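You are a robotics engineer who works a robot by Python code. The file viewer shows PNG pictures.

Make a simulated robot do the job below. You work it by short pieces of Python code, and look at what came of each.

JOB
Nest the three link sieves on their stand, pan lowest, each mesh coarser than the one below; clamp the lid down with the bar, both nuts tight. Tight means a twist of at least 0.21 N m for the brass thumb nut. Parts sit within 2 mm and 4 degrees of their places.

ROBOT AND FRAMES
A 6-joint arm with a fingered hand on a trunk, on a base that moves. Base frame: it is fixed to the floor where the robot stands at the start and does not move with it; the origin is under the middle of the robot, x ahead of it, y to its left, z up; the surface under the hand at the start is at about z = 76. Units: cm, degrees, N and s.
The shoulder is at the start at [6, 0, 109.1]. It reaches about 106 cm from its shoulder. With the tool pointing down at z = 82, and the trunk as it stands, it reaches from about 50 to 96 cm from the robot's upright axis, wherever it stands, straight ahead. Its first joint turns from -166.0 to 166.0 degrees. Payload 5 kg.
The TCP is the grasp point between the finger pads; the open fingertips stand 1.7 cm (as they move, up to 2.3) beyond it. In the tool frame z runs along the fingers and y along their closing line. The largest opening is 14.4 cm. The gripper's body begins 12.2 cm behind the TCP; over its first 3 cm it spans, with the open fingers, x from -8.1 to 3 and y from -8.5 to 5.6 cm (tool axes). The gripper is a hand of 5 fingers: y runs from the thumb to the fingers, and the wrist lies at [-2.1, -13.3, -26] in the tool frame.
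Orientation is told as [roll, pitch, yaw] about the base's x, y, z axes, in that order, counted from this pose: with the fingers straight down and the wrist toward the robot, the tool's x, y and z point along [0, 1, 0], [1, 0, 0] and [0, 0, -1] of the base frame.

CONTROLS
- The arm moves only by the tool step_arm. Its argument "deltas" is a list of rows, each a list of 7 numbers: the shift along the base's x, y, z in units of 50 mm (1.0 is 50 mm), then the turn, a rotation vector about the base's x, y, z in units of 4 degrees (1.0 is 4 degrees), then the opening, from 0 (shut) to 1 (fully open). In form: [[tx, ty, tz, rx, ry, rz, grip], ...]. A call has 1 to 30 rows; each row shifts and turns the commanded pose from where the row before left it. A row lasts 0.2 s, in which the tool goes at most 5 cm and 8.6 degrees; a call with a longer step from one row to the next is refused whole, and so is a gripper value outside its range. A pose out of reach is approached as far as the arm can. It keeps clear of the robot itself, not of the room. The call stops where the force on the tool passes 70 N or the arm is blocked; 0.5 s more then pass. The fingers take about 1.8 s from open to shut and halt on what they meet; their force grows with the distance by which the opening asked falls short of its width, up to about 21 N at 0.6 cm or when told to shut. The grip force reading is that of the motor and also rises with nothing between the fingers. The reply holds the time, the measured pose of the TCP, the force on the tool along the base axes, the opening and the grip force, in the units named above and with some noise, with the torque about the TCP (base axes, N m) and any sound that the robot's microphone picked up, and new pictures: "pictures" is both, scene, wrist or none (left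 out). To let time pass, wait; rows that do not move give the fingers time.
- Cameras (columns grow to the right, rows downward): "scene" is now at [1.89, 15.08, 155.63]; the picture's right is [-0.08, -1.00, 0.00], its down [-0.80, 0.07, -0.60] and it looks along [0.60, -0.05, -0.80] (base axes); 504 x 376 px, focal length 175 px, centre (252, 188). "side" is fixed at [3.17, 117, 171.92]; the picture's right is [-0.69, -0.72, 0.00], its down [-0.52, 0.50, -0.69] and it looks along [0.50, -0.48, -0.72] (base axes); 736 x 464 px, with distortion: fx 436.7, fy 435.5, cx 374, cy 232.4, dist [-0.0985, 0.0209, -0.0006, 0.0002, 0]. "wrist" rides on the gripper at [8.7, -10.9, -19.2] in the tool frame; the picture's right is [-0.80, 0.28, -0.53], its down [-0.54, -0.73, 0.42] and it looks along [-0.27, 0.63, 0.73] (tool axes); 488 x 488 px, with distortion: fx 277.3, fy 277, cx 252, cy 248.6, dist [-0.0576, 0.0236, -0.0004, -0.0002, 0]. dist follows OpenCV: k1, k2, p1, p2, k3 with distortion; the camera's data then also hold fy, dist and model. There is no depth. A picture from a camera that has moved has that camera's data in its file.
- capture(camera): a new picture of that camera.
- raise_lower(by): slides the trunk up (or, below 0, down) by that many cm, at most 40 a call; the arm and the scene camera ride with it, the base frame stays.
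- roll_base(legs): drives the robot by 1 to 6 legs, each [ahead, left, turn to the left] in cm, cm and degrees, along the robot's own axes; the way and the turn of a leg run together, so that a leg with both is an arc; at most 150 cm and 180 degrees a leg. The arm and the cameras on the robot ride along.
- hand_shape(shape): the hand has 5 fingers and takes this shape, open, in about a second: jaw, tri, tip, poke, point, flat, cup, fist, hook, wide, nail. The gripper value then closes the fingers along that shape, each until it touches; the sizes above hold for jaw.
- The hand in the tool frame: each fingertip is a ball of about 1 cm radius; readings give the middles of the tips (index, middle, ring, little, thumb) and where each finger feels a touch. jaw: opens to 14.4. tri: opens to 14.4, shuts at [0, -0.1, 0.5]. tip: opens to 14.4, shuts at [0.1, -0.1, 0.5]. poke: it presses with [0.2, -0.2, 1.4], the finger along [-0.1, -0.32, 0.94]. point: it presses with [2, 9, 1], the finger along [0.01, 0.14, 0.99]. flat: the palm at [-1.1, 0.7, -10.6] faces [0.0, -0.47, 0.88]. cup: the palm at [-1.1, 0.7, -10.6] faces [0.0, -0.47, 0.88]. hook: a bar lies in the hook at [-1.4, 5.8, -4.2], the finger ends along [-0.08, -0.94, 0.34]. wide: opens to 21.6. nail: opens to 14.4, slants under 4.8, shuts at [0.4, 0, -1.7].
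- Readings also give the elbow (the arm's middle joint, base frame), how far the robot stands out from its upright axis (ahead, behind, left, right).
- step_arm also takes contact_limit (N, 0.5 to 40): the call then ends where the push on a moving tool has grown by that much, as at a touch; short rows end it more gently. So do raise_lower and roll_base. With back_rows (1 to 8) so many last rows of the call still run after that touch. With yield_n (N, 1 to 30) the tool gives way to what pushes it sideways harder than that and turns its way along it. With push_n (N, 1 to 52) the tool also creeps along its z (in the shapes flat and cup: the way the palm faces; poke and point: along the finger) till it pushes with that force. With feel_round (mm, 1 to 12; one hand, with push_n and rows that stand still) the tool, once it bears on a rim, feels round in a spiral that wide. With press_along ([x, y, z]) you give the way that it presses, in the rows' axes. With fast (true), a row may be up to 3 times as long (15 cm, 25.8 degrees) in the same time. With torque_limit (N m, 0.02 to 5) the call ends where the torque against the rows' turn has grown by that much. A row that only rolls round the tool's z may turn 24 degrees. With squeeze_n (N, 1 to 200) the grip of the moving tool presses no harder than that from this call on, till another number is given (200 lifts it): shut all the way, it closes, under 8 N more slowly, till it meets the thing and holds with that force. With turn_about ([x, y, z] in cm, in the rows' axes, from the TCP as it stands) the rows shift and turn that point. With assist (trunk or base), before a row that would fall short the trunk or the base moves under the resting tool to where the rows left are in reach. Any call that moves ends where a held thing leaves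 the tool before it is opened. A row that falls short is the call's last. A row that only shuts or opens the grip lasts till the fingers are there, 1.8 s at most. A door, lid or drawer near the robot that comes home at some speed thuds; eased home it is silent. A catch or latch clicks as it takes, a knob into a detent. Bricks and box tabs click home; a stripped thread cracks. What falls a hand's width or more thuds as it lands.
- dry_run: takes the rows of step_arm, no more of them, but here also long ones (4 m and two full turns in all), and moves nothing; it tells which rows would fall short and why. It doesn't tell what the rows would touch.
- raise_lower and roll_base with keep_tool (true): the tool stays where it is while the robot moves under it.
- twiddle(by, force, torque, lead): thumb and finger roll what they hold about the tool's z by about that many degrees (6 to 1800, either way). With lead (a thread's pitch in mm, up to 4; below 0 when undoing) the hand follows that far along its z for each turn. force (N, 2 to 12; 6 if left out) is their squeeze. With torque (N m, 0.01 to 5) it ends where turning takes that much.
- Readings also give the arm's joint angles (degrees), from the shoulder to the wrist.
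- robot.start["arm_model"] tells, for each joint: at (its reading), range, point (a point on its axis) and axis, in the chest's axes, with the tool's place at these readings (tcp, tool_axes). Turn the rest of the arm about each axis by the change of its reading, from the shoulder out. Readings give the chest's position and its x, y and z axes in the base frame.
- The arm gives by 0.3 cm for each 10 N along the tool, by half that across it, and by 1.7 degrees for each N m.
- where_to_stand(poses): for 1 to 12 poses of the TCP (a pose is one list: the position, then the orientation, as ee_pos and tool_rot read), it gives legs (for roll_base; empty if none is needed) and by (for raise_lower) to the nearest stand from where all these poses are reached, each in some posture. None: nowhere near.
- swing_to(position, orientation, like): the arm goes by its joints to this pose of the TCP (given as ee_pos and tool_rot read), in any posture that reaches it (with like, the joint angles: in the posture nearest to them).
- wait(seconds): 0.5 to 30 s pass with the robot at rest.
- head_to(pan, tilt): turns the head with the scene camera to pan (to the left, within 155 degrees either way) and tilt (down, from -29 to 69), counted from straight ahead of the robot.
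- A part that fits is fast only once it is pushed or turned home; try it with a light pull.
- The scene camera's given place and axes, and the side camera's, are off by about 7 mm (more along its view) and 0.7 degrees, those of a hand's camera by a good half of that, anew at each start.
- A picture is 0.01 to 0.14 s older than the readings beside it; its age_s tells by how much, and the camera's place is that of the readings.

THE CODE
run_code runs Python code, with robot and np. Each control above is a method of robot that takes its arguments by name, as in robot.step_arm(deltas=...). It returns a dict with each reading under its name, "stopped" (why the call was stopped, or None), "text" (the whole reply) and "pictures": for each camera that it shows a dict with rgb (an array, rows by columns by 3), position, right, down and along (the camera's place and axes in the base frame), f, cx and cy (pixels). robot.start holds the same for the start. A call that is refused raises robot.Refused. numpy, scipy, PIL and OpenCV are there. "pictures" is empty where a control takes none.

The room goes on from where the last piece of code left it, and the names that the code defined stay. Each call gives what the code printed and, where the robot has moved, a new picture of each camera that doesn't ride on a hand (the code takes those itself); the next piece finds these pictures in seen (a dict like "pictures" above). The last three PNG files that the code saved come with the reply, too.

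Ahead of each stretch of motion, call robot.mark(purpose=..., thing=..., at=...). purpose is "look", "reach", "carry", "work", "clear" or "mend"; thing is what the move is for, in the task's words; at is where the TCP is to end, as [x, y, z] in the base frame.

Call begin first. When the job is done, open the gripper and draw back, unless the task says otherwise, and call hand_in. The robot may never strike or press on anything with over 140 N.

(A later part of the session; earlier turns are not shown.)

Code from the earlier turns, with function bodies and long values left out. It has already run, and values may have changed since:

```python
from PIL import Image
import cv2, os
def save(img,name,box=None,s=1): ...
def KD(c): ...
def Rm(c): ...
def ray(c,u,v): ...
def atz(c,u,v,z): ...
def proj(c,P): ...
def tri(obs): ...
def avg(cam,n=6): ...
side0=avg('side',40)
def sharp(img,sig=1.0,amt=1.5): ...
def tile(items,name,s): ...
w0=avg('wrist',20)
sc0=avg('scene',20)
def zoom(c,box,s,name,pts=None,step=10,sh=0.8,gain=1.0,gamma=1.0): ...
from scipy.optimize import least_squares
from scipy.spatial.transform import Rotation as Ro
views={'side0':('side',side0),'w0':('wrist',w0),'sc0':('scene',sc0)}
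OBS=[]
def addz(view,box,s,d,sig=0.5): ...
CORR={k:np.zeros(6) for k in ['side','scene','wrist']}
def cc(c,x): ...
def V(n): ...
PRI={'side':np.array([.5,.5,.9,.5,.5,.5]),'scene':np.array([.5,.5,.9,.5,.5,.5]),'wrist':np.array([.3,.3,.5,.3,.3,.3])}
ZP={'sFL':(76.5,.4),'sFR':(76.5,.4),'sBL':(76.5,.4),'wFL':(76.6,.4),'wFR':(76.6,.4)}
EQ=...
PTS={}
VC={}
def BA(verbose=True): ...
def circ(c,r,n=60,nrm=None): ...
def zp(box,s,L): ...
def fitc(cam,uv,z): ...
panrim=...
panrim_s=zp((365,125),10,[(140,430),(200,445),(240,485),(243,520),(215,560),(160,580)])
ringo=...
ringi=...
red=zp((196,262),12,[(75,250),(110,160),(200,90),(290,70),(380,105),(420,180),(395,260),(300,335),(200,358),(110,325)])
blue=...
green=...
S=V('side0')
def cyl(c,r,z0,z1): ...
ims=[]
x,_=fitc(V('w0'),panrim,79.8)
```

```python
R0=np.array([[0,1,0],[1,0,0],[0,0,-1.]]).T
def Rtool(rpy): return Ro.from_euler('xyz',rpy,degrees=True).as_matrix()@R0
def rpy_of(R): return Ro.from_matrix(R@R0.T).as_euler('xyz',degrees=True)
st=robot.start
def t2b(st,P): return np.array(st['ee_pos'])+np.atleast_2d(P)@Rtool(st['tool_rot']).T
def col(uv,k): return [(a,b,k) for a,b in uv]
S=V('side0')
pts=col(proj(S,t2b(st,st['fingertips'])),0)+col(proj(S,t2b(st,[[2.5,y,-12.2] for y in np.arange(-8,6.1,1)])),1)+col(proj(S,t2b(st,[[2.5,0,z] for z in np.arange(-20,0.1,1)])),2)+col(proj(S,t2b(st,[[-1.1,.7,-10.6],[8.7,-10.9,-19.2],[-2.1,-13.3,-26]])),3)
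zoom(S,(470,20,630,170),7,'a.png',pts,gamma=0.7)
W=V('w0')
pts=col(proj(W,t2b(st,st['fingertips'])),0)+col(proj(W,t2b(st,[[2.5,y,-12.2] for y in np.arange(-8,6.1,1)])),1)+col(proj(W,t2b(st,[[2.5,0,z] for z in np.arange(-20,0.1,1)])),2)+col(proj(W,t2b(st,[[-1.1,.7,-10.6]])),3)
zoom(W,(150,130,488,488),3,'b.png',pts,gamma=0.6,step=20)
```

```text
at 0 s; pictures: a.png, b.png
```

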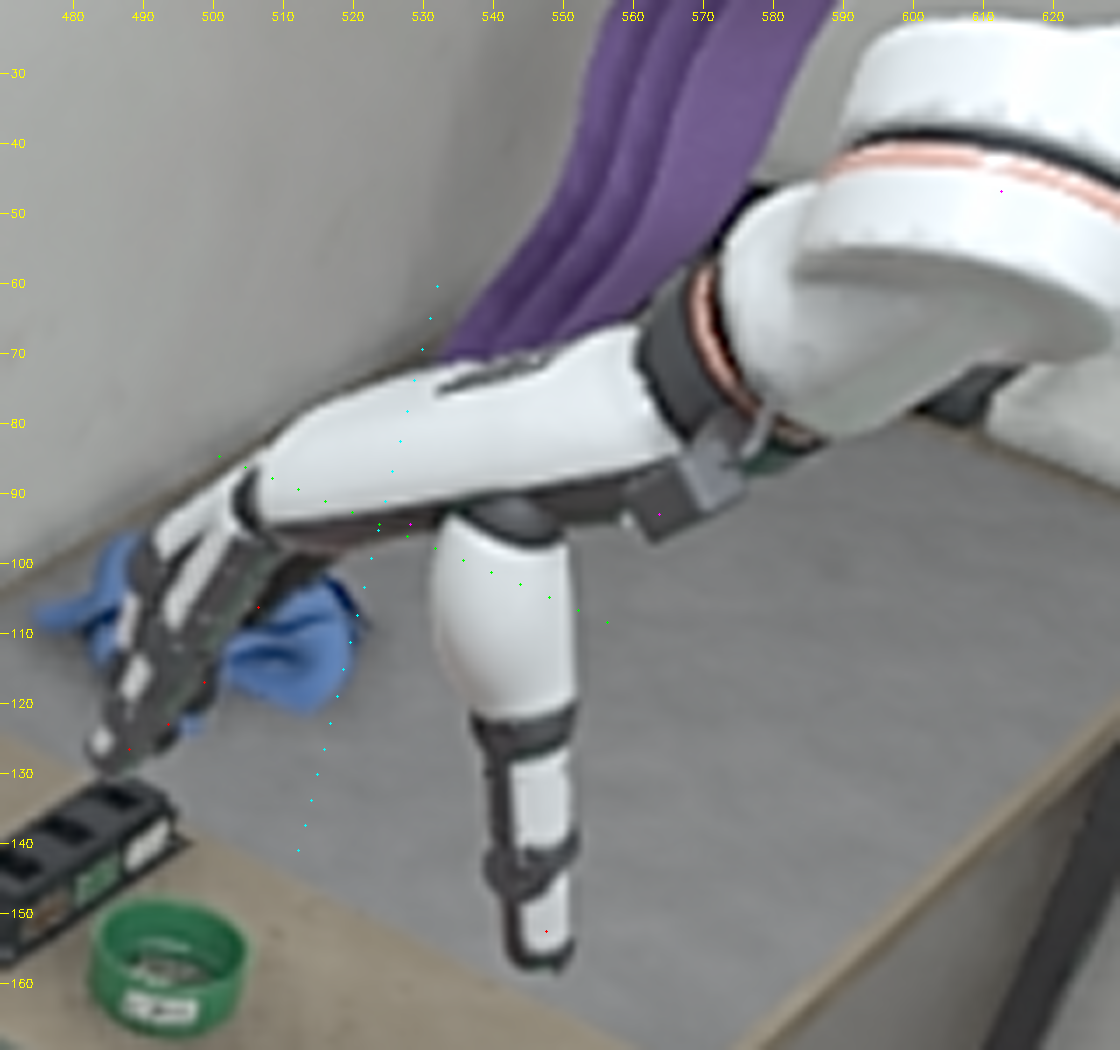

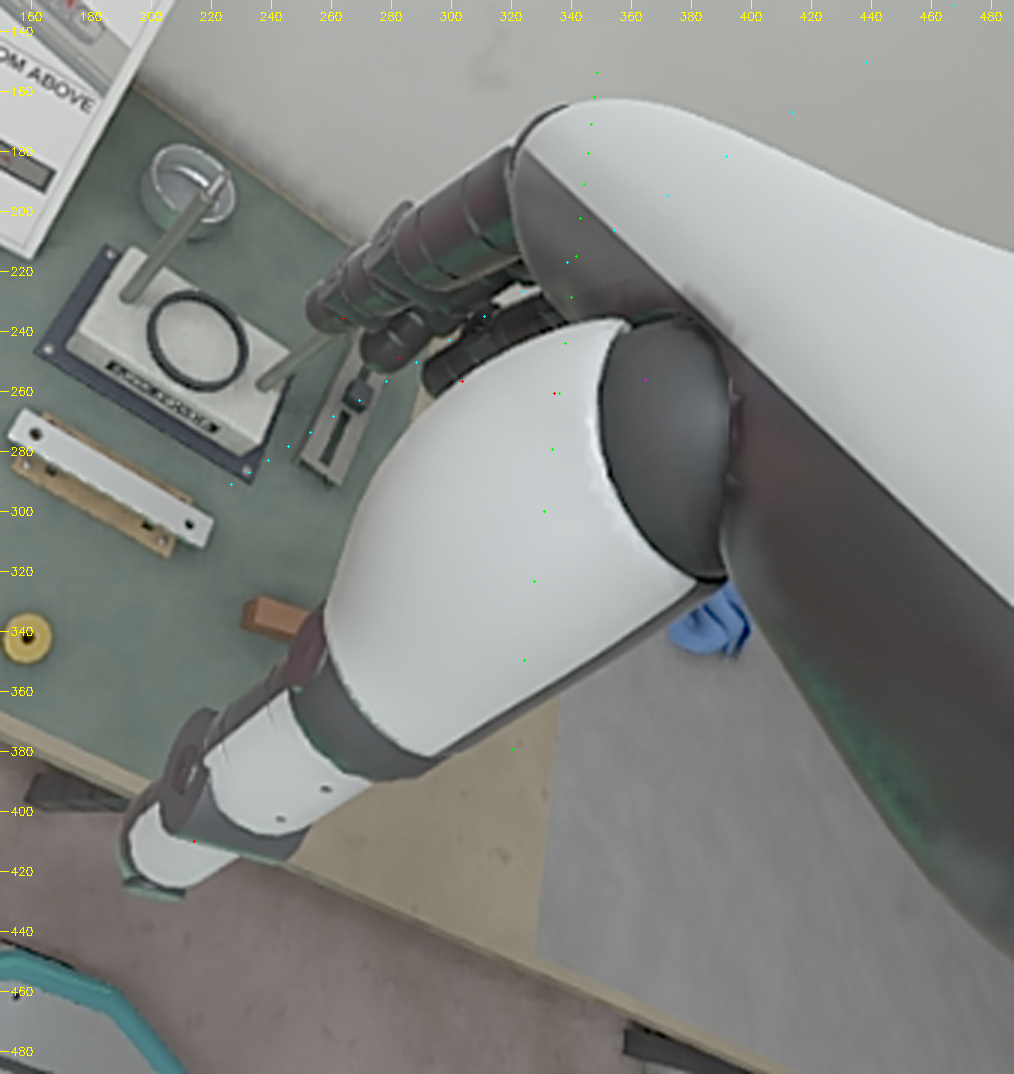

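```python
S=V('side0');W=V('w0');C=V('sc0')
print('taper TR',tri([(S,353.5,126.5),(W,227,96)]))
print('taper BR',tri([(S,392.5,213),(W,159.5,216),(C,193.5,175.5)]))
print('taper TL',tri([(S,238.5,203),(C,93.7,131)]))
print('taper BL',tri([(S,297,298),(C,118,186)]))
print('trial TR',tri([(S,120,238.5),(C,49,122)]))
print('trial BR',tri([(S,186.5,339.5),(C,75,176)]))
print('back edge',atz(W,215,170,76),atz(W,265,208,76),atz(S,380,158,76),atz(S,170,283,76))
print('front edge',atz(W,0,292,76),atz(W,190,390,76),atz(S,290,432,76))
for n,(u,v,z) in dict(slot1=(420,156,78),slot2=(461,173,78),slot3=(453,178,78),rack1=(463,146,79),rack2=(493,134,79),rack3=(470,153,79),brown=(492,188,78),glass1=(423,228,81),glass2=(434,235,81),glass3=(399,262,81),white=(455,262,78),jig=(271,351,76.5),jigstop=(265,331,79),watchplate=(192,403,76.5),watchplate2=(181,385,76.5)).items(): print(n,atz(S,u,v,z))
lidp=zp((185,358),12,[(93,300),(130,190),(230,105),(340,83),(450,120),(500,230),(460,370),(360,445),(245,468),(130,420)])
for z in (76.9,77.2):print('lid',fitc(S,lidp,z))
knob=zp((185,358),12,[(208,230),(230,185),(275,172),(320,190),(330,230),(305,270),(265,282),(220,265)])
for z in (78.5,79):print('knob',fitc(S,knob,z))
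nut=zp((243,336),12,[(790-576,295),(815-576,235),(880-576,212),(930-576,240),(942-576,285),(915-576,330),(860-576,348),(810-576,335)])
print('nut',fitc(S,nut,77.3))
poses=[[86.6,36.9,79,-11,0,0],[71.8,30.3,83,-11,0,0],[71.8,30.3,102,-11,0,0],[66,-1,79,-11,0,-15],[84.7,99,79,-11,0,15],[72.2,101,79,-11,0,15],[61.5,115.3,78.5,0,0,30],[56.9,102,77.5,0,0,20],[47,30.9,77.5,0,0,0],[59,30.6,78.3,0,0,0],[71.8,36.8,98,0,0,0],[71.8,23.8,98,0,0,0]]
print(robot.where_to_stand(poses=poses))
```

```text
taper TR (array([ 87.06,  46.22, 102.57]), [array([-0. , -0.3]), array([-0.3,  0.3])])
taper BR (array([72.08, 44.41, 76.77]), [array([0. , 0.1]), array([-0.2,  0.2]), array([ 0. , -0.2])])
taper TL (array([ 81.82,  87.88, 102.43]), [array([-0.2, -0.5]), array([0. , 0.3])])
taper BL (array([66.85, 85.84, 76.76]), [array([-0.3, -0.5]), array([-0. ,  0.3])])
trial TR (array([ 90.75, 114.01, 102.62]), [array([-0.5, -1.2]), array([0.1, 0.6])])
trial BR (array([ 76.12, 113.86,  76.61]), [array([-0.6, -1.2]), array([-0. ,  0.6])])
back edge [97.81 39.74 76.  ] [97.42 20.61 76.  ] [96.39 26.31 76.  ] [ 95.99 108.83  76.  ]
front edge [42.92 57.25 76.  ] [42.14 20.98 76.  ] [ 39.82 108.23  76.  ]
slot1 [85.33 16.99 78.  ]
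slot2 [68.94 14.06 78.  ]
slot3 [69.12 18.2  78.  ]
rack1 [77.69  2.   79.  ]
rack2 [ 74.71 -12.72  79.  ]
rack3 [73.23  3.62 79.  ]
brown [56.77 12.86 78.  ]
glass1 [58.42 45.73 81.  ]
glass2 [54.34 45.56 81.  ]
glass3 [54.27 60.06 81.  ]
white [45.02 46.88 78.  ]
jig [58.55 99.96 76.5 ]
jigstop [62.66 98.34 79.  ]
watchplate [ 59.92 120.9   76.5 ]
watchplate2 [ 65.61 120.72  76.5 ]
lid (array([ 61.91, 115.1 ,   4.04]), np.float64(0.06962800555075048))
lid (array([ 61.73, 115.11,   4.02]), np.float64(0.0694081582483231))
knob (array([ 62.11, 115.07,   1.19]), np.float64(0.0622964038559288))
knob (array([ 61.79, 115.08,   1.18]), np.float64(0.06196295855159215))
nut (array([ 57.05, 102.08,   1.52]), np.float64(0.03346349966525257))
{'stopped': None, 'text': 'legs: [[22.5, 60.0, 0.0]]\nby: 0.0', 'legs': [[22.5, 60.0, 0.0]], 'by': 0.0, 'pictures': {}}
at 0 s; pictures: scene, side
```

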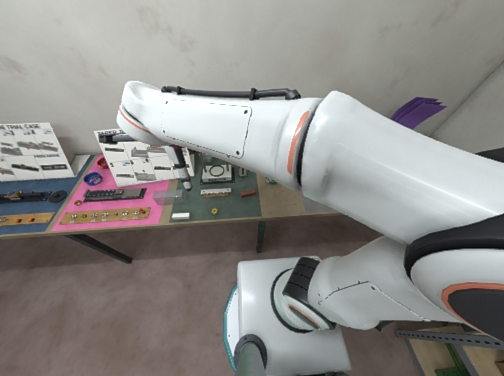

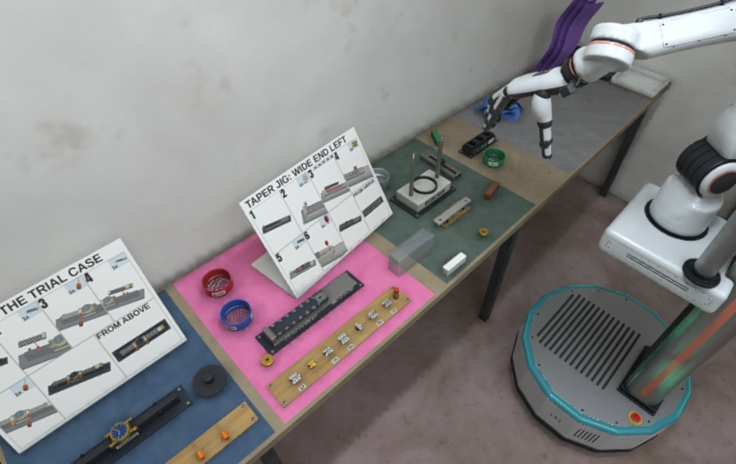

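```python
AM=robot.start['arm_model']
q0=np.array(AM['at']);AX=np.array(AM['axis']);PT=np.array(AM['point']);RG=np.array(AM['range'])
JI=[0,1,3,4,5,6]
def FK(q,links=False):
    R=np.eye(3);t=np.zeros(3);L=[]
    for i in JI:
        a=AX[i]/np.linalg.norm(AX[i]);Ri=Ro.from_rotvec(a*np.radians(q[i]-q0[i])).as_matrix()
        L.append(R@PT[i]+t)
        t=R@(PT[i]-Ri@PT[i])+t;R=R@Ri
    p=R@np.array(AM['tcp'])+t;Rt=R@np.array(AM['tool_axes']).T
    return (p,Rt,np.array(L)) if links else (p,Rt)
def Rz(a): return Ro.from_euler('z',a,degrees=True).as_matrix()
def IK(pose,base,qi=None):
    qi=np.array(q0 if qi is None else qi,float)
    Rb=Rz(base[2]); ch=np.array([base[0],base[1],base[3]])
    p=Rb.T@(np.array(pose[:3])-ch);R=Rb.T@Rtool(pose[3:])
    def f(x):
        q=qi.copy();q[JI]=x;pp,RR=FK(q)
        return np.concatenate([pp-p,20*Ro.from_matrix(RR@R.T).as_rotvec()])
    s=least_squares(f,np.clip(qi[JI],RG[JI,0]+.1,RG[JI,1]-.1),bounds=(RG[JI,0],RG[JI,1]))
    q=qi.copy();q[JI]=s.x
    L=FK(q,True)[2]@Rb.T+ch
    return q,np.linalg.norm(s.fun),L,np.linalg.svd(s.jac)[1][-1]
nm='pan place above green red blue lid nut2 nut1 bar pL pR'.split()
for base in ([0,0,0,109],[3,30,0,109],[6,55,0,109],[8,58,0,100]):
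    print(base)
    for n,p in zip(nm,poses):
        q,e,L,sv=IK(p,base);print('  ',n,np.round(q),round(e,2),'elbow',np.round(L[2]),'w',np.round(L[4]),round(sv,3))
```

```text
[0, 0, 0, 109]
   pan [-31.  87.   0.  12. -49.  64.  22.] 0.92 elbow [ 37.  18. 107.] w [ 72.  39. 105.] 0.0
   place [-32.  45.   0.  84. -63.  40.  58.] 0.0 elbow [ 29.  15. 131.] w [ 58.  33. 109.] 0.087
   above [-32.  32.   0.  76. -52.  58.  32.] 0.0 elbow [ 25.  12. 137.] w [ 58.  33. 128.] 0.111
   green [ -6.  32.   0. 114. -94.  25.  93.] 0.0 elbow [ 28.   2. 137.] w [ 54.   5. 105.] 0.053
   red [-54.  93.   0.  12. -71.  20.  77.] 29.65 elbow [ 27.  28. 104.] w [51. 61. 97.] 0.0
   blue [-59.  92.   0.  12. -65.  26.  73.] 25.24 elbow [ 24.  30. 104.] w [45. 65. 98.] 0.0
   lid [-65.  93.   0.  12. -69.  16.  85.] 29.82 elbow [ 21.  32. 103.] w [38. 69. 97.] 0.0
   nut2 [-66.  93.   0.  12. -56.  28.  72.] 18.53 elbow [ 20.  32. 104.] w [37. 69. 97.] 0.0
   nut1 [ -46.   26.    0.  129. -103.   30.  128.] 0.0 elbow [ 19.  14. 139.] w [ 34.  29. 104.] 0.063
   bar [-36.  34.   0. 113. -90.  24. 107.] 0.0 elbow [ 25.  13. 136.] w [ 46.  28. 104.] 0.051
   pL [-34.  35.   0.  77. -43.  47.  40.] 0.0 elbow [ 26.  13. 136.] w [ 58.  35. 124.] 0.102
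   pR [-23.  25.   0.  92. -36.  36.  33.] 0.0 elbow [ 23.   7. 139.] w [ 58.  22. 124.] 0.087
[3, 30, 0, 109]
   pan [ -9.  53.   0.  76. -49.  24.  36.] 0.0 elbow [ 39.  34. 127.] w [ 73.  40. 105.] 0.055
   place [ -4.  29.   0. 112. -81.  13.  70.] 0.0 elbow [ 29.  31. 138.] w [ 58.  33. 109.] 0.029
   above [ -4.  12.   0. 105. -32.  33.   9.] 0.0 elbow [ 20.  31. 143.] w [ 58.  33. 128.] 0.08
   green [ 29.  35.   0. 108.  10.  -2. -27.] 0.0 elbow [ 30.  18. 136.] w [ 54.   5. 105.] 0.006
   red [-46.  90.   0.  12. -50.  40.  39.] 10.03 elbow [ 33.  56. 105.] w [ 62.  85. 101.] 0.0
   blue [-54.  88.   0.  12. -53.  55.  37.] 5.74 elbow [ 30.  59. 106.] w [ 54.  92. 103.] 0.0
   lid [-61.  90.   0.  12. -39.  40.  38.] 7.14 elbow [ 26.  61. 105.] w [ 46.  97. 101.] 0.0
   nut2 [-61.  75.   0.  36. -48.  52.  47.] 0.0 elbow [ 26.  61. 115.] w [ 45.  95. 104.] 0.057
   nut1 [  3.  15.   0. 147.  -7. -15.  11.] 2.79 elbow [ 22.  29. 142.] w [ 38.  28. 105.] 0.037
   bar [  2.  22.   0. 135.  -1. -16.   7.] 0.0 elbow [ 26.  29. 140.] w [ 46.  28. 104.] 0.041
   pL [ -6.  15.   0. 107. -16.  25.   7.] 0.0 elbow [ 22.  31. 142.] w [ 58.  35. 124.] 0.064
   pR [  9.  15.   0. 106.   8.  26. -28.] 0.0 elbow [ 22.  28. 142.] w [ 58.  22. 124.] 0.066
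[6, 55, 0, 109]
   pan [ 14.  50.   0.  81.  -5.  12. -19.] 0.0 elbow [ 41.  48. 129.] w [ 73.  40. 105.] 0.035
   place [  25.   31.    0.  108. -112.   -8.   90.] 0.0 elbow [ 31.  46. 137.] w [ 58.  33. 109.] 0.019
   above [ 25.  15.   0. 101.   7.  31. -48.] 0.0 elbow [ 23.  49. 142.] w [ 58.  33. 128.] 0.078
   green [  50.   52.    0.   76. -133.  -22.  112.] 0.0 elbow [ 32.  32. 127.] w [ 54.   5. 105.] 0.053
   red [-36.  69.   0.  46. -47.  45.  29.] 0.0 elbow [ 40.  75. 118.] w [ 71.  98. 105.] 0.07
   blue [-44.  53.   0.  76. -62.  38.  56.] 0.0 elbow [ 34.  76. 127.] w [ 59. 100. 105.] 0.081
   lid [-53.  53.   0.  76. -47.  24.  51.] 0.0 elbow [ 30.  79. 127.] w [ 51. 107. 105.] 0.057
   nut2 [-51.  38.   0. 106. -86.  21. 100.] 0.0 elbow [ 28.  74. 134.] w [ 45.  95. 104.] 0.045
   nut1 [ 50.  21.   0. 139. -71. -33.  42.] 0.0 elbow [ 22.  42. 141.] w [ 34.  29. 104.] 0.07
   bar [ 38.  28.   0. 124. -78. -25.  58.] 0.0 elbow [ 28.  43. 139.] w [ 46.  28. 104.] 0.055
   pL [ 23.  16.   0. 105.  23.  32. -55.] 0.0 elbow [ 24.  49. 142.] w [ 58.  35. 124.] 0.078
   pR [ 36.  26.   0.  91.  24.  43. -71.] 0.0 elbow [ 27.  44. 139.] w [ 58.  22. 124.] 0.102
[8, 58, 0, 100]
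   pan [ 17.  40.   0.  84.   0.  21. -30.] 0.0 elbow [ 39.  50. 125.] w [ 73.  40. 105.] 0.056
   place [ 29.  21.   0. 108.  29.  19. -67.] 0.0 elbow [ 28.  50. 132.] w [ 58.  33. 109.] 0.047
   above [ 29.  10.   0.  94.   2.  46. -53.] 0.0 elbow [ 23.  53. 134.] w [ 58.  33. 128.] 0.109
   green [ 53.  46.   0.  73.  23.  33. -74.] 0.0 elbow [ 31.  35. 122.] w [ 54.   5. 105.] 0.079
   red [-35.  54.   0.  60. -46.  45.  27.] 0.0 elbow [ 39.  76. 118.] w [ 71.  98. 105.] 0.086
   blue [-44.  39.   0.  85. -58.  41.  49.] 0.0 elbow [ 32.  75. 125.] w [ 59. 100. 105.] 0.09
   lid [-53.  40.   0.  86. -42.  28.  44.] 0.0 elbow [ 29.  78. 125.] w [ 51. 107. 105.] 0.068
   nut2 [-50.  24.   0. 113. -67.  23.  79.] 0.0 elbow [ 25.  72. 131.] w [ 45.  95. 104.] 0.054
   nut1 [  56.    7.    0.  138.   60.   37. -125.] 0.0 elbow [ 19.  51. 135.] w [ 34.  29. 104.] 0.088
   bar [  43.   16.    0.  123. -106.  -31.   88.] 0.0 elbow [ 24.  49. 133.] w [ 46.  28. 104.] 0.072
   pL [ 28.  10.   0.  99.  14.  46. -55.] 0.0 elbow [ 23.  53. 134.] w [ 58.  35. 124.] 0.109
   pR [ 39.  22.   0.  84.  16.  56. -69.] 0.0 elbow [ 27.  47. 131.] w [ 58.  22. 124.] 0.122
at 0 s; pictures: none, as the robot has not moved
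```

```python
for base in ([5,55,0,90],[5,55,0,84],[7,58,0,86]):
    print(base)
    for n,p in zip(nm,poses):
        q,e,L,sv=IK(p,base,[0,20,0,90,0,45,0]);print('  ',n,np.round(q),round(e,2),'elbow',np.round(L[2]),'j6',np.round(L[4]),round(sv,3))
```

```text
[5, 55, 0, 90]
   pan [ 14.  37.   0.  74. -10.  36. -26.] 0.0 elbow [ 35.  49. 116.] j6 [ 73.  40. 105.] 0.095
   place [ 25.  16.   0.  99.   6.  32. -47.] 0.0 elbow [ 23.  49. 123.] j6 [ 58.  33. 109.] 0.08
   above [ 25.  12.   0.  78.  -9.  62. -48.] 0.0 elbow [ 21.  50. 124.] j6 [ 58.  33. 128.] 0.122
   green [ 49.  40.   0.  70.  10.  42. -62.] 0.0 elbow [ 28.  36. 115.] j6 [ 54.   5. 105.] 0.098
   red [-36.  62.   0.  32. -43.  66.   8.] 0.0 elbow [ 38.  74. 103.] j6 [ 71.  98. 105.] 0.046
   blue [-44.  40.   0.  69. -50.  55.  30.] 0.0 elbow [ 30.  73. 115.] j6 [ 59. 100. 105.] 0.101
   lid [-52.  40.   0.  70. -33.  44.  25.] 0.0 elbow [ 27.  75. 115.] j6 [ 51. 107. 105.] 0.098
   nut2 [-50.  21.   0. 101. -46.  35.  48.] 0.0 elbow [ 21.  67. 122.] j6 [ 45.  95. 104.] 0.084
   nut1 [ 49.  -7.   0. 135.  38.  43. -97.] 0.0 elbow [ 11.  55. 126.] j6 [ 34.  29. 104.] 0.099
   bar [ 37.   6.   0. 119.  35.  37. -80.] 0.0 elbow [ 17.  50. 125.] j6 [ 46.  28. 104.] 0.087
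   pL [ 23.  11.   0.  85.   2.  60. -46.] 0.0 elbow [ 21.  51. 124.] j6 [ 58.  35. 124.] 0.128
   pR [ 35.  22.   0.  70.   5.  69. -61.] 0.0 elbow [ 25.  45. 121.] j6 [ 58.  22. 124.] 0.112
[5, 55, 0, 84]
   pan [ 14.  35.   0.  69. -12.  44. -28.] 0.0 elbow [ 34.  49. 111.] j6 [ 73.  40. 105.] 0.11
   place [ 25.  13.   0.  94.   1.  41. -46.] 0.0 elbow [ 22.  50. 118.] j6 [ 58.  33. 109.] 0.1
   above [ 25.  14.   0.  67. -13.  73. -50.] 0.0 elbow [ 22.  50. 117.] j6 [ 58.  33. 128.] 0.107
   green [ 49.  38.   0.  64.   5.  50. -60.] 0.0 elbow [ 27.  36. 110.] j6 [ 54.   5. 105.] 0.101
   red [-36.  68.   0.  12. -46.  81.  -4.] 0.14 elbow [39. 75. 94.] j6 [ 71.  98. 105.] 0.0
   blue [-44.  38.   0.  64. -49.  62.  22.] 0.0 elbow [ 29.  72. 110.] j6 [ 59. 100. 105.] 0.099
   lid [-52.  38.   0.  65. -33.  51.  19.] 0.0 elbow [ 26.  74. 110.] j6 [ 51. 107. 105.] 0.1
   nut2 [-50.  17.   0.  97. -41.  43.  39.] 0.0 elbow [ 20.  66. 117.] j6 [ 45.  95. 104.] 0.101
   nut1 [ 49. -12.   0. 130.  28.  51. -88.] 0.0 elbow [  9.  57. 119.] j6 [ 34.  29. 104.] 0.112
   bar [ 37.   2.   0. 115.  25.  44. -73.] 0.0 elbow [ 15.  52. 119.] j6 [ 46.  28. 104.] 0.104
   pL [ 23.  11.   0.  76.  -3.  70. -46.] 0.0 elbow [ 21.  51. 118.] j6 [ 58.  35. 124.] 0.12
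   pR [ 35.  24.   0.  59.  -1.  80. -61.] 0.0 elbow [ 26.  45. 115.] j6 [ 58.  22. 124.] 0.097
[7, 58, 0, 86]
   pan [ 17.  33.   0.  74.  -8.  40. -32.] 0.0 elbow [ 35.  51. 113.] j6 [ 73.  40. 105.] 0.104
   place [ 28.  13.   0.  97.   6.  39. -53.] 0.0 elbow [ 23.  52. 120.] j6 [ 58.  33. 109.] 0.094
   above [ 28.  12.   0.  72.  -9.  69. -54.] 0.0 elbow [ 23.  52. 120.] j6 [ 58.  33. 128.] 0.114
   green [ 52.  40.   0.  63.   8.  50. -65.] 0.0 elbow [ 29.  37. 111.] j6 [ 54.   5. 105.] 0.099
   red [-35.  50.   0.  47. -43.  62.  10.] 0.0 elbow [ 37.  75. 106.] j6 [ 71.  98. 105.] 0.074
   blue [-43.  32.   0.  76. -49.  55.  28.] 0.0 elbow [ 29.  73. 114.] j6 [ 59. 100. 105.] 0.109
   lid [-52.  32.   0.  77. -33.  44.  24.] 0.0 elbow [ 26.  75. 114.] j6 [ 51. 107. 105.] 0.103
   nut2 [-49.  13.   0. 106. -43.  38.  44.] 0.0 elbow [ 20.  67. 120.] j6 [ 45.  95. 104.] 0.091
   nut1 [ 55.  -9.   0. 130.  31.  52. -97.] 0.0 elbow [ 12.  59. 122.] j6 [ 34.  29. 104.] 0.117
   bar [ 42.   4.   0. 116.  28.  45. -81.] 0.0 elbow [ 18.  54. 121.] j6 [ 46.  28. 104.] 0.106
   pL [ 27.  10.   0.  80.   0.  67. -51.] 0.0 elbow [ 22.  53. 120.] j6 [ 58.  35. 124.] 0.126
   pR [ 38.  23.   0.  62.   2.  78. -65.] 0.0 elbow [ 27.  47. 117.] j6 [ 58.  22. 124.] 0.103
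at 0 s; pictures: none, as the robot has not moved
```

```python
robot.mark(purpose='reach',thing='pan',at=[86.6,36.9,79.2])
def show(r,keys=('stopped','time_s','ee_pos','tool_rot','wrist_force','ft_torque','gripper_width','grip_force')):
    print({k:r.get(k) for k in keys})
r=robot.roll_base(legs=[[6,57,0]]);print(r['text'])
w1=avg('wrist',8);sc1=avg('scene',8)
r=robot.raise_lower(by=-20);print(r['text'])
w2=avg('wrist',20);sc2=avg('scene',12)
views.update(w1=('wrist',w1),w2=('wrist',w2),sc1=('scene',sc1),sc2=('scene',sc2))
save(w2['rgb'],'a.png',None,2)
zoom(w2,(150,115,250,205),11,'b.png')
save(sc2['rgb'],'c.png',None,2.5)
```

```text
time_s: 3.5
ee_pos: [48.91, 88.92, 113.14]
tool_rot: [-0.1, 0.0, 0.6]
wrist_force: [0.3, -0.3, 0.7]
ft_torque: [-0.04, 0.0, 0.03]
gripper_width: 14.38
grip_force: 0.1
shape: jaw
fingertips: [[0.9, 8.06, 0.49], [-1.61, 8.15, 0.56], [-3.95, 8.34, -0.1], [-6.08, 8.0, -2.5], [-0.02, -8.19, 0.28]]
joint angles: [-50.7, -10.6, 0.0, 113.5, -52.0, 66.5, 46.3]
elbow: [9.98, 54.34, 144.62]
trunk travel left (down, up): [-50.0, 9.0]
robot x, y, heading: [5.59, 56.63, 0.5]
stands out: [54.4, 31.9, 42.3, 31.9]
chest position: [5.74, 56.62, 109.06]
chest axes: [[0.9999, 0.0124, -0.0002], [-0.0124, 0.9999, -0.0011], [0.0002, 0.0011, 1.0]]
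head pan, tilt: [-4.8, 53.2]
time_s: 6.2
ee_pos: [48.81, 88.84, 93.12]
tool_rot: [-0.1, 0.0, 0.6]
wrist_force: [0.7, -0.4, -0.5]
ft_torque: [-0.02, -0.01, 0.01]
gripper_width: 14.38
grip_force: 0.0
shape: jaw
fingertips: [[0.9, 8.06, 0.49], [-1.61, 8.15, 0.56], [-3.95, 8.34, -0.1], [-6.08, 8.0, -2.5], [-0.02, -8.19, 0.28]]
joint angles: [-50.6, -10.6, 0.0, 113.4, -52.0, 66.5, 46.3]
elbow: [10.08, 54.44, 124.78]
trunk travel left (down, up): [-30.0, 29.0]
robot x, y, heading: [5.59, 56.63, 0.5]
stands out: [54.4, 31.9, 42.3, 31.9]
chest position: [5.64, 56.74, 88.93]
chest axes: [[0.9999, 0.0124, -0.0003], [-0.0124, 0.9999, -0.0011], [0.0003, 0.0011, 1.0]]
head pan, tilt: [-4.8, 53.2]
at 6 s; pictures: scene, side, a.png, b.png, c.png
```

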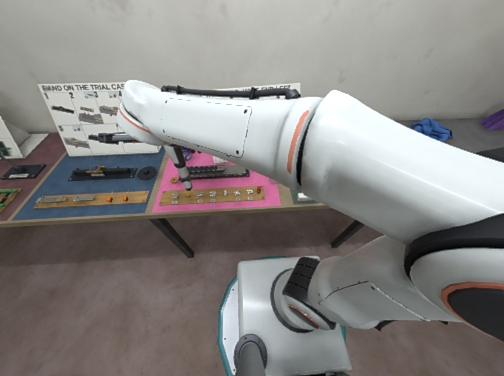

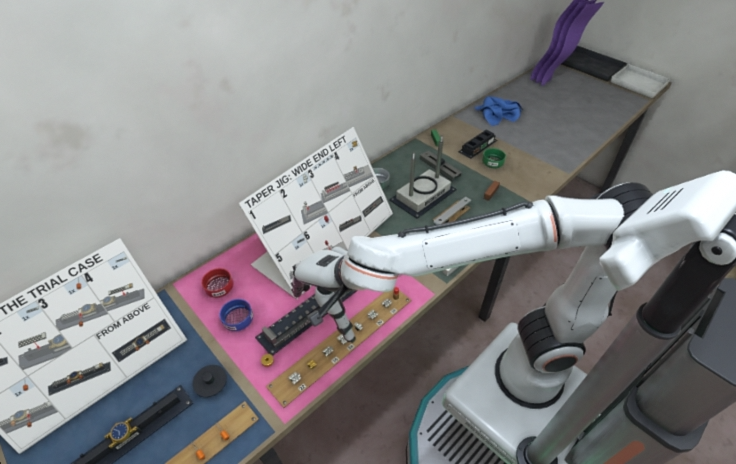

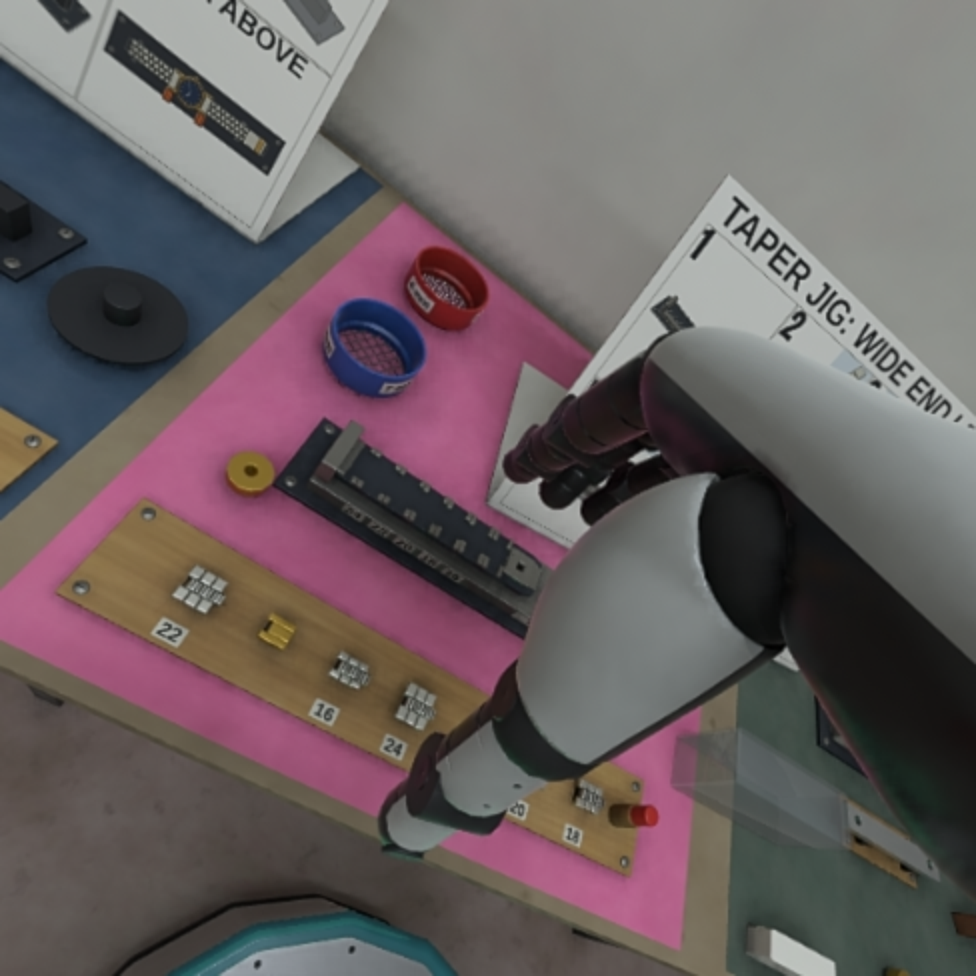

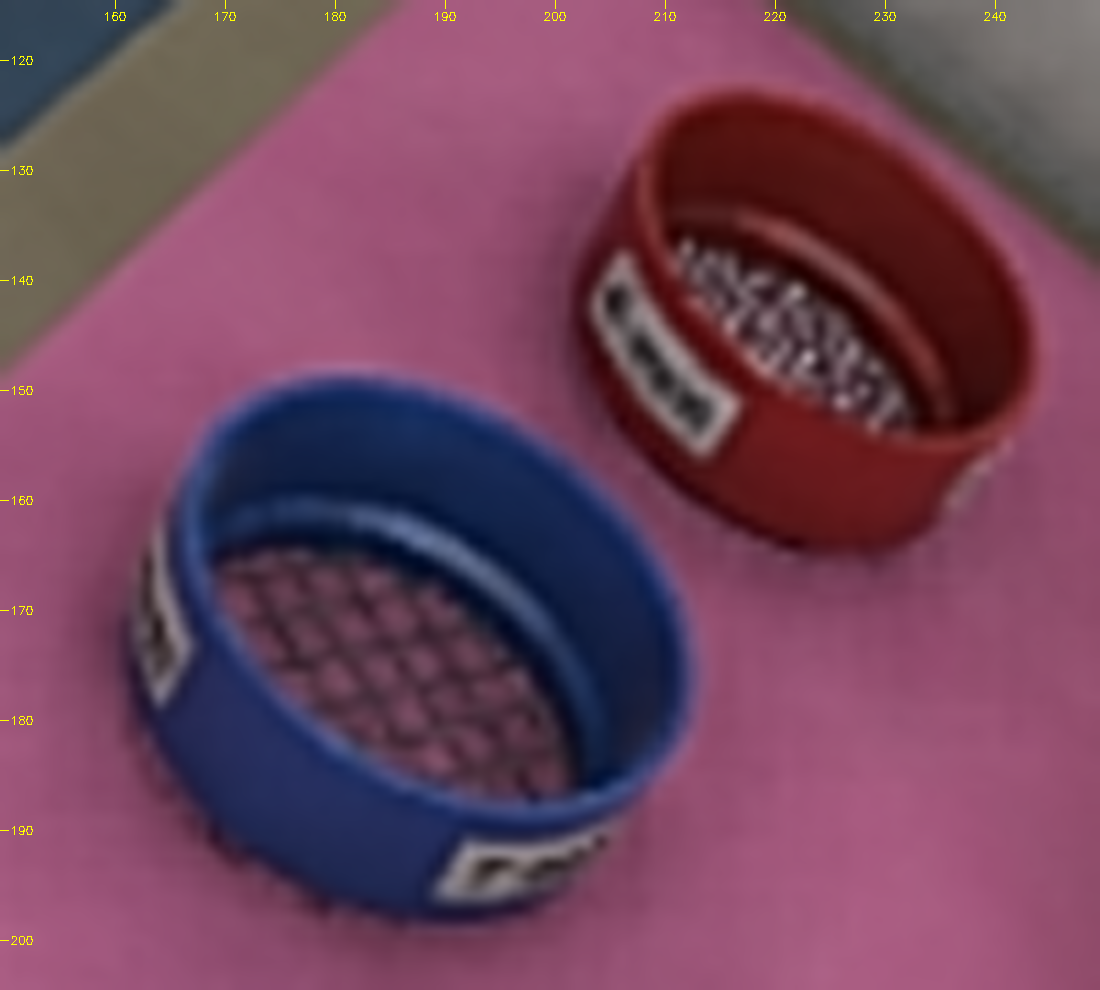

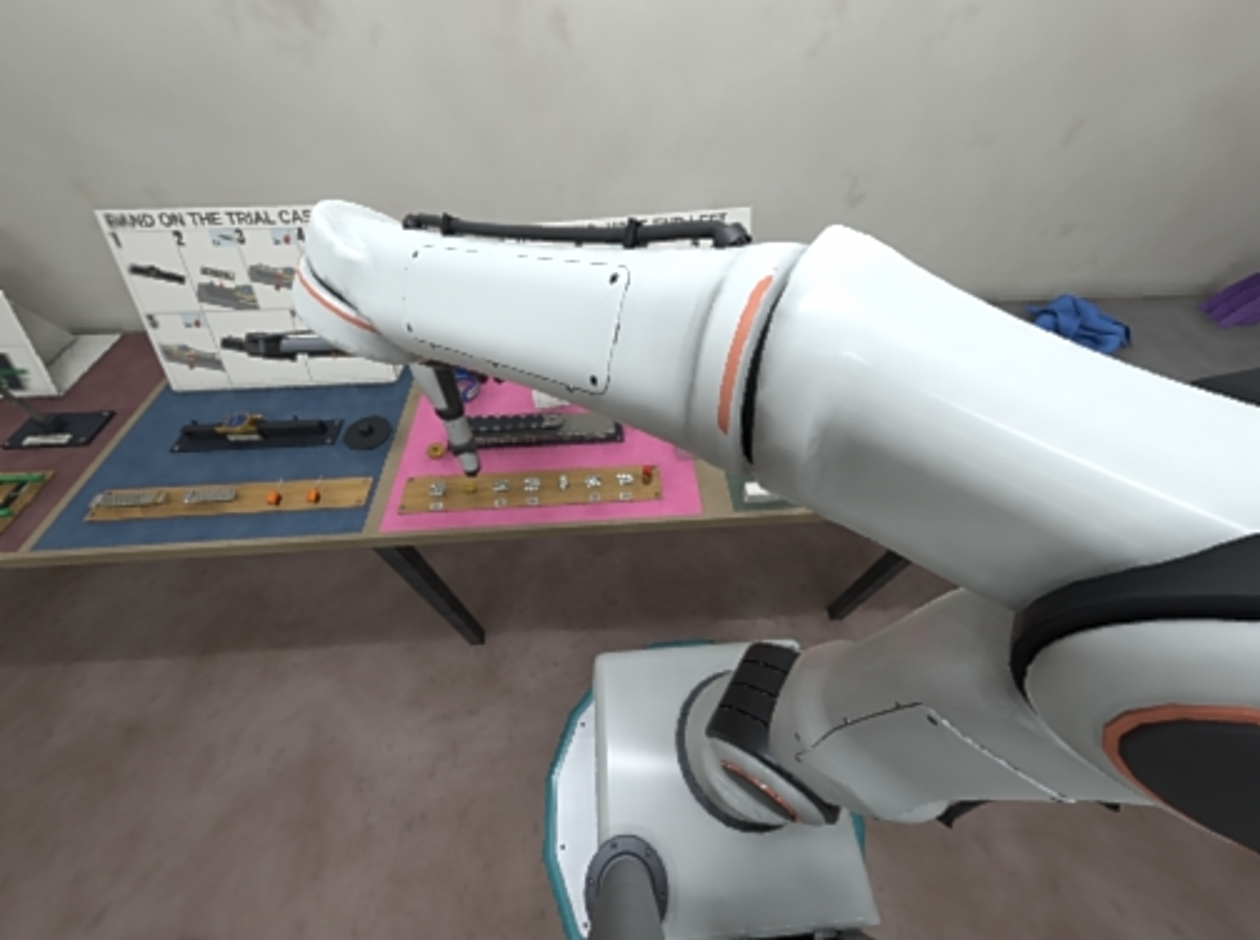

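```python
def blob(c,u,v,r=3,sign=1,it=4,ch=None):
    g=np.asarray(c['rgb'],float); g=g.mean(2) if ch is None else g[...,ch]
    for i in range(it):
        x0,y0=int(round(u)),int(round(v));R=int(r+2)
        if x0-R<0 or y0-R<0 or x0+R>=g.shape[1] or y0+R>=g.shape[0]: return u,v
        p=sign*g[y0-R:y0+R+1,x0-R:x0+R+1];yy,xx=np.mgrid[y0-R:y0+R+1,x0-R:x0+R+1]
        d=np.hypot(xx-u,yy-v);m=d<=r
        bg=np.median(p[(d>r-0.7)&(d<r+1)]);wt=np.clip(p-bg-0.2*(p[m].max()-bg),0,None)*m
        u,v=(wt*xx).sum()/wt.sum(),(wt*yy).sum()/wt.sum()
    return u,v
zoom(w2,(0,90,200,310),5,'a.png',gamma=0.8)
zoom(w2,(270,370,488,488),5,'b.png',gamma=0.8)
save(w1['rgb'],'c.png',None,2.3)
```

```text
at 6 s; pictures: a.png, b.png, c.png
```

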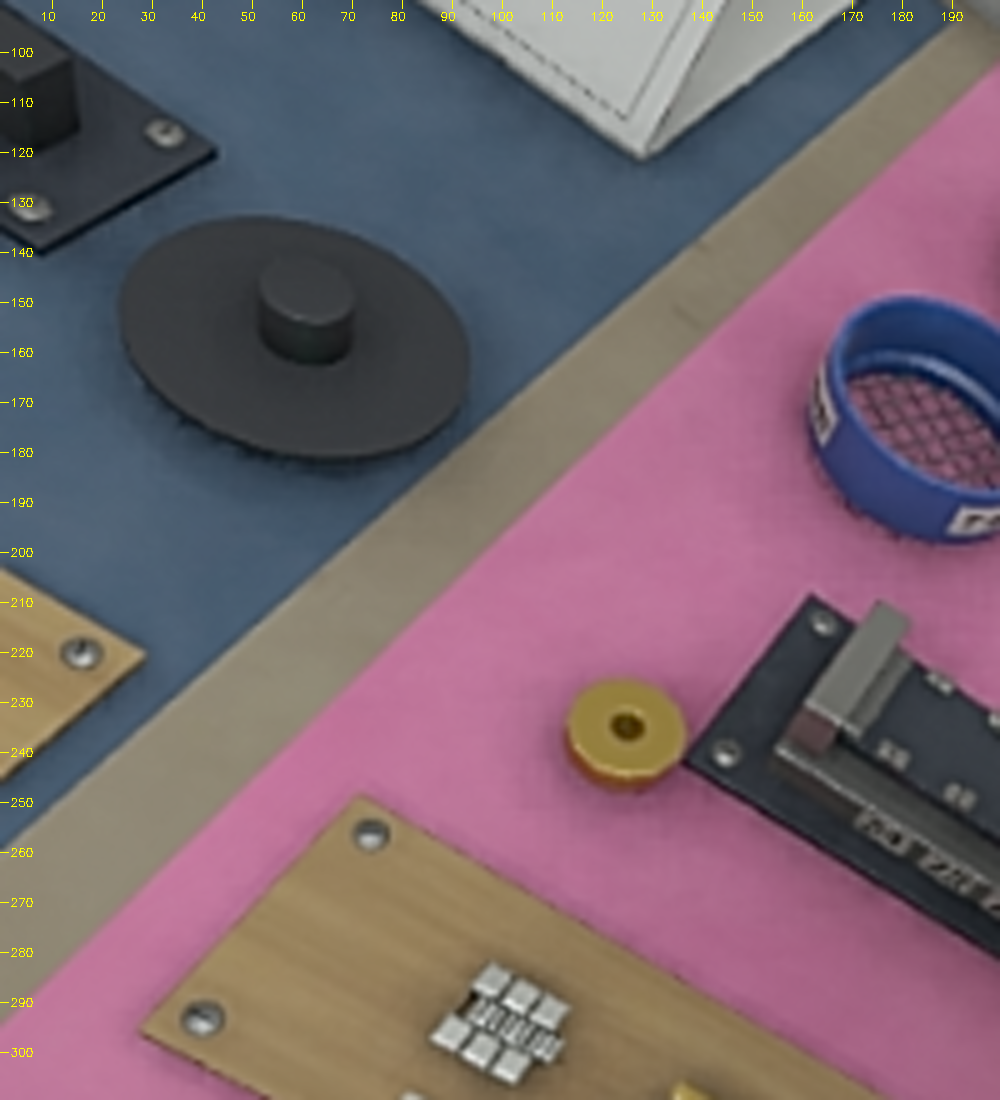

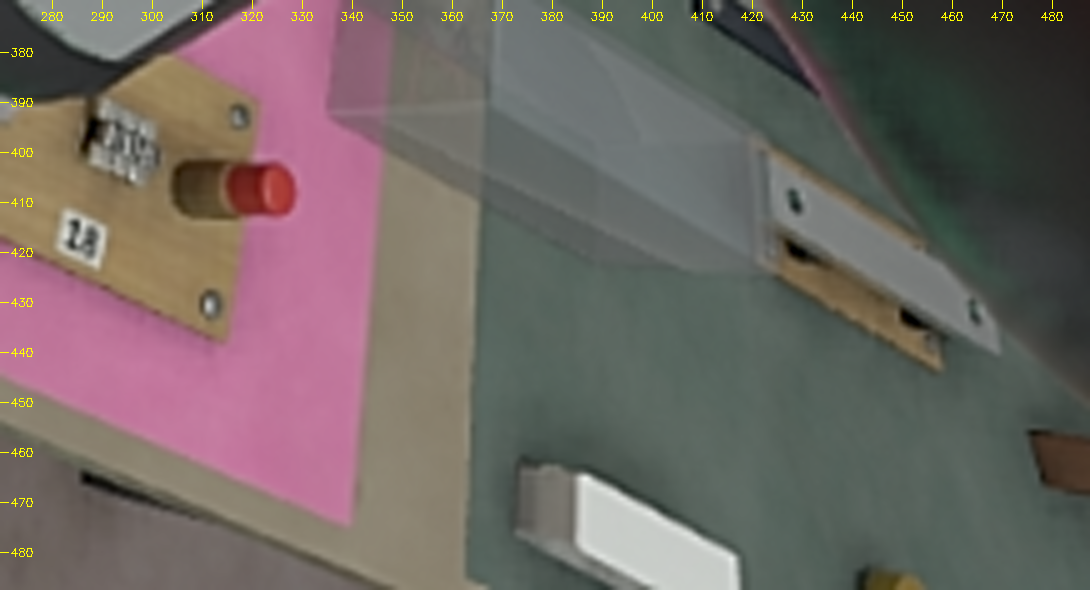

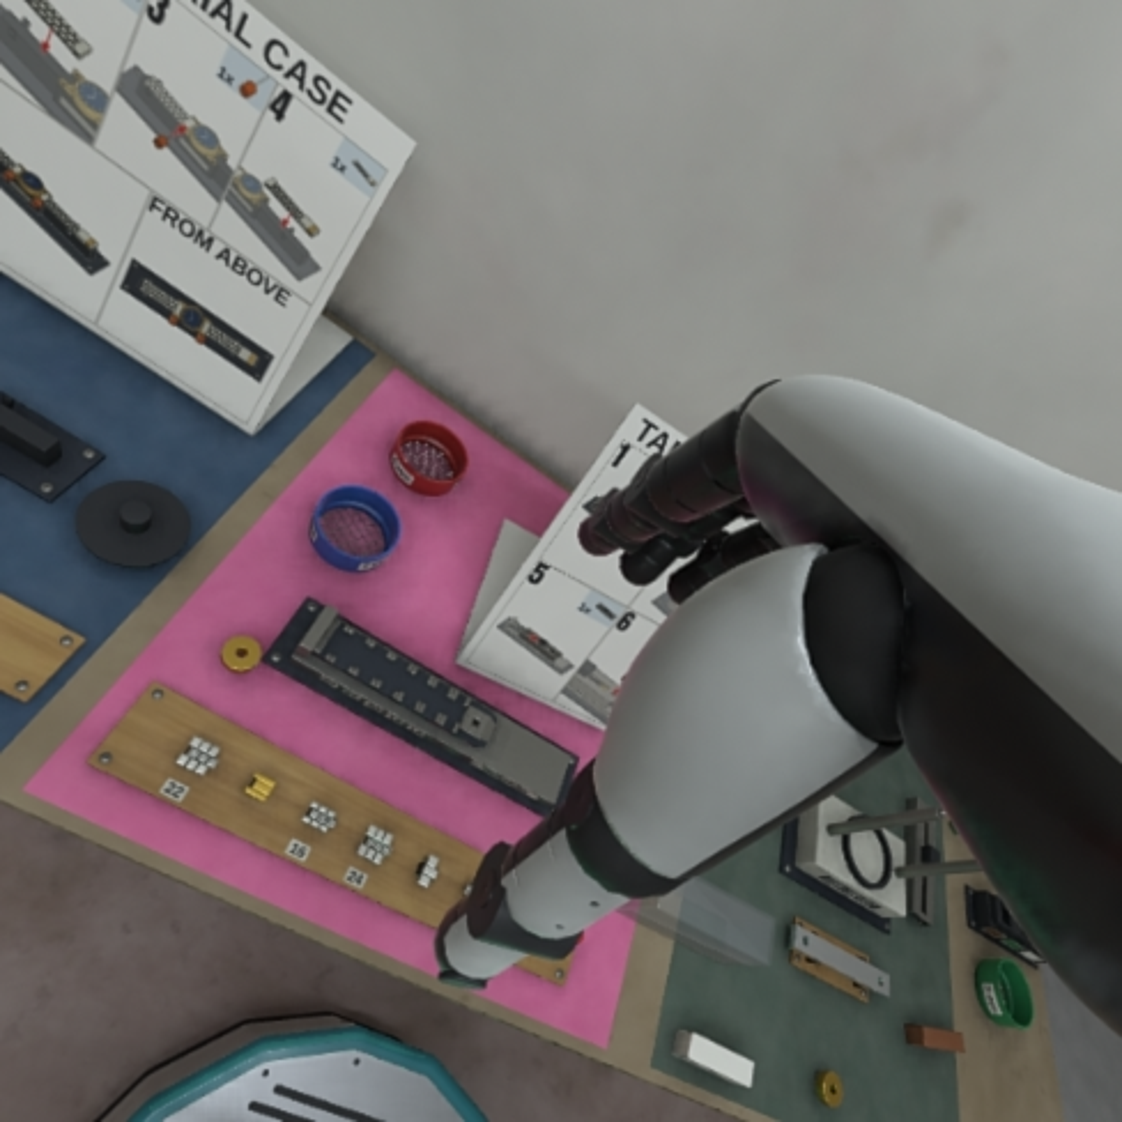

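```python
addz('w2',(0,90),5,dict(nut2=(628,726),wBL=(371,835),wFL=(202,1020),jF=(726,753),jB=(823,622),tB=(164,132),tF=(30,208),oB=(81,653),trBR=(646,159),lidk=(306,288)),0.4)
addz('w2',(270,370),5,dict(wFR=(210,304),wBR=(239,116),hL=(795,201),hR=(974,311)),0.5)
addz('w2',(0,0),2,dict(taTL=(728,176)),0.6)
addz('w1',(0,0),2.3,dict(nut2=(241.5,653),wBL=(157,693),wFL=(105,758),jF=(276,659),jB=(312,606),tB=(89,455),tF=(46,488),oB=(66,641),trBR=(253,434),lidk=(136,510),wFR=(560,974),hL=(805,941),hR=(879,980),nut1=(833,1089),taTL=(638,403),trTR=(416,144),taBL=(457,662)),0.6)
addz('side0',(150,230),4,dict(jF=(488,487),jB=(437,428),tB=(115,637),tF=(153,691),oB=(375,704),wBR=(971,230)),0.5)
addz('side0',(0,230),3,dict(trTR=(360,25),trBR=(560,328),taBL=(890,204)),0.6)
OBS+= [('side0','taTL',238.5,203,.7),('side0','taTR',353.5,126.5,.7),('w0','taTR',227,96,.7),('side0','taBR',392.5,213,.7),('w0','taBR',159.5,216,.7)]
BA()
```

```text
side [-0.18 -0.21  0.09 -0.18  0.23 -0.33] [0.37 0.4  0.37 0.2  0.19 0.14]
scene [-0.1   0.13 -0.09  0.17  0.18  0.54] [0.4  0.44 0.53 0.29 0.27 0.21]
wrist [ 0.01  0.07 -0.01  0.25  0.06  0.18] [0.25 0.26 0.3  0.19 0.16 0.11]
sFL [66.12 39.41 76.55] [0.4  0.33 0.19]
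sBL [76.94 39.47 76.55] [0.43 0.35 0.19]
sFR [66.29 21.22 76.55] [0.42 0.35 0.19]
pLb [71.53 36.77 80.02] [0.39 0.32 0.24]
pRb [71.69 23.84 80.02] [0.41 0.34 0.25]
pLt [71.53 36.77 96.35] [0.39 0.32 0.23]
pLs [71.53 36.77 94.03] [0.39 0.32 0.24]
pRt [71.69 23.84 96.35] [0.41 0.34 0.23]
pRs [71.69 23.84 94.03] [0.41 0.34 0.24]
ring [71.51 30.4  80.57] [0.45 0.34 0.35]
hL [58.91 37.02 78.11] [0.39 0.32 0.23]
hR [59.02 24.26 78.11] [0.4  0.33 0.23]
cFL [66.85 38.49 80.02] [0.4  0.33 0.24]
cFR [66.92 22.2  80.02] [0.41 0.35 0.25]
cBL [76.21 38.54 80.02] [0.42 0.34 0.25]
nut1 [46.85 30.88 77.59] [0.39 0.32 0.24]
nut2 [ 56.8  102.14  77.59] [0.37 0.31 0.24]
wFL [ 45.78 105.19  76.56] [0.35 0.31 0.27]
wBL [ 51.2  105.23  76.55] [0.38 0.31 0.41]
wFR [46.16 64.99 76.49] [0.36 0.32 0.24]
lidk [ 61.87 115.13  78.82] [0.4  0.34 0.33]
jF [58.19 99.81 76.74] [0.45 0.31 0.52]
jB [63.83 99.88 76.72] [0.47 0.31 0.48]
tB [ 64.91 121.54  76.9 ] [0.4  0.36 0.32]
tF [ 60.58 121.5   76.78] [0.38 0.35 0.31]
oB [ 51.37 112.47  76.7 ] [0.37 0.33 0.33]
trBR [ 76.09 113.83  76.27] [0.48 0.35 0.39]
wBR [51.64 64.9  76.39] [0.42 0.49 0.53]
taTL [ 81.57  87.81 102.52] [0.44 0.31 0.25]
trTR [ 90.61 113.95 102.51] [0.6  0.35 0.37]
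taBL [66.6  85.92 77.  ] [0.87 0.47 1.37]
taTR [ 86.8   46.22 102.59] [0.47 0.35 0.3 ]
taBR [71.94 44.36 76.77] [0.48 0.36 0.43]
cost 13.014983447705088 249 []
at 6 s; pictures: none, as the robot has not moved
```

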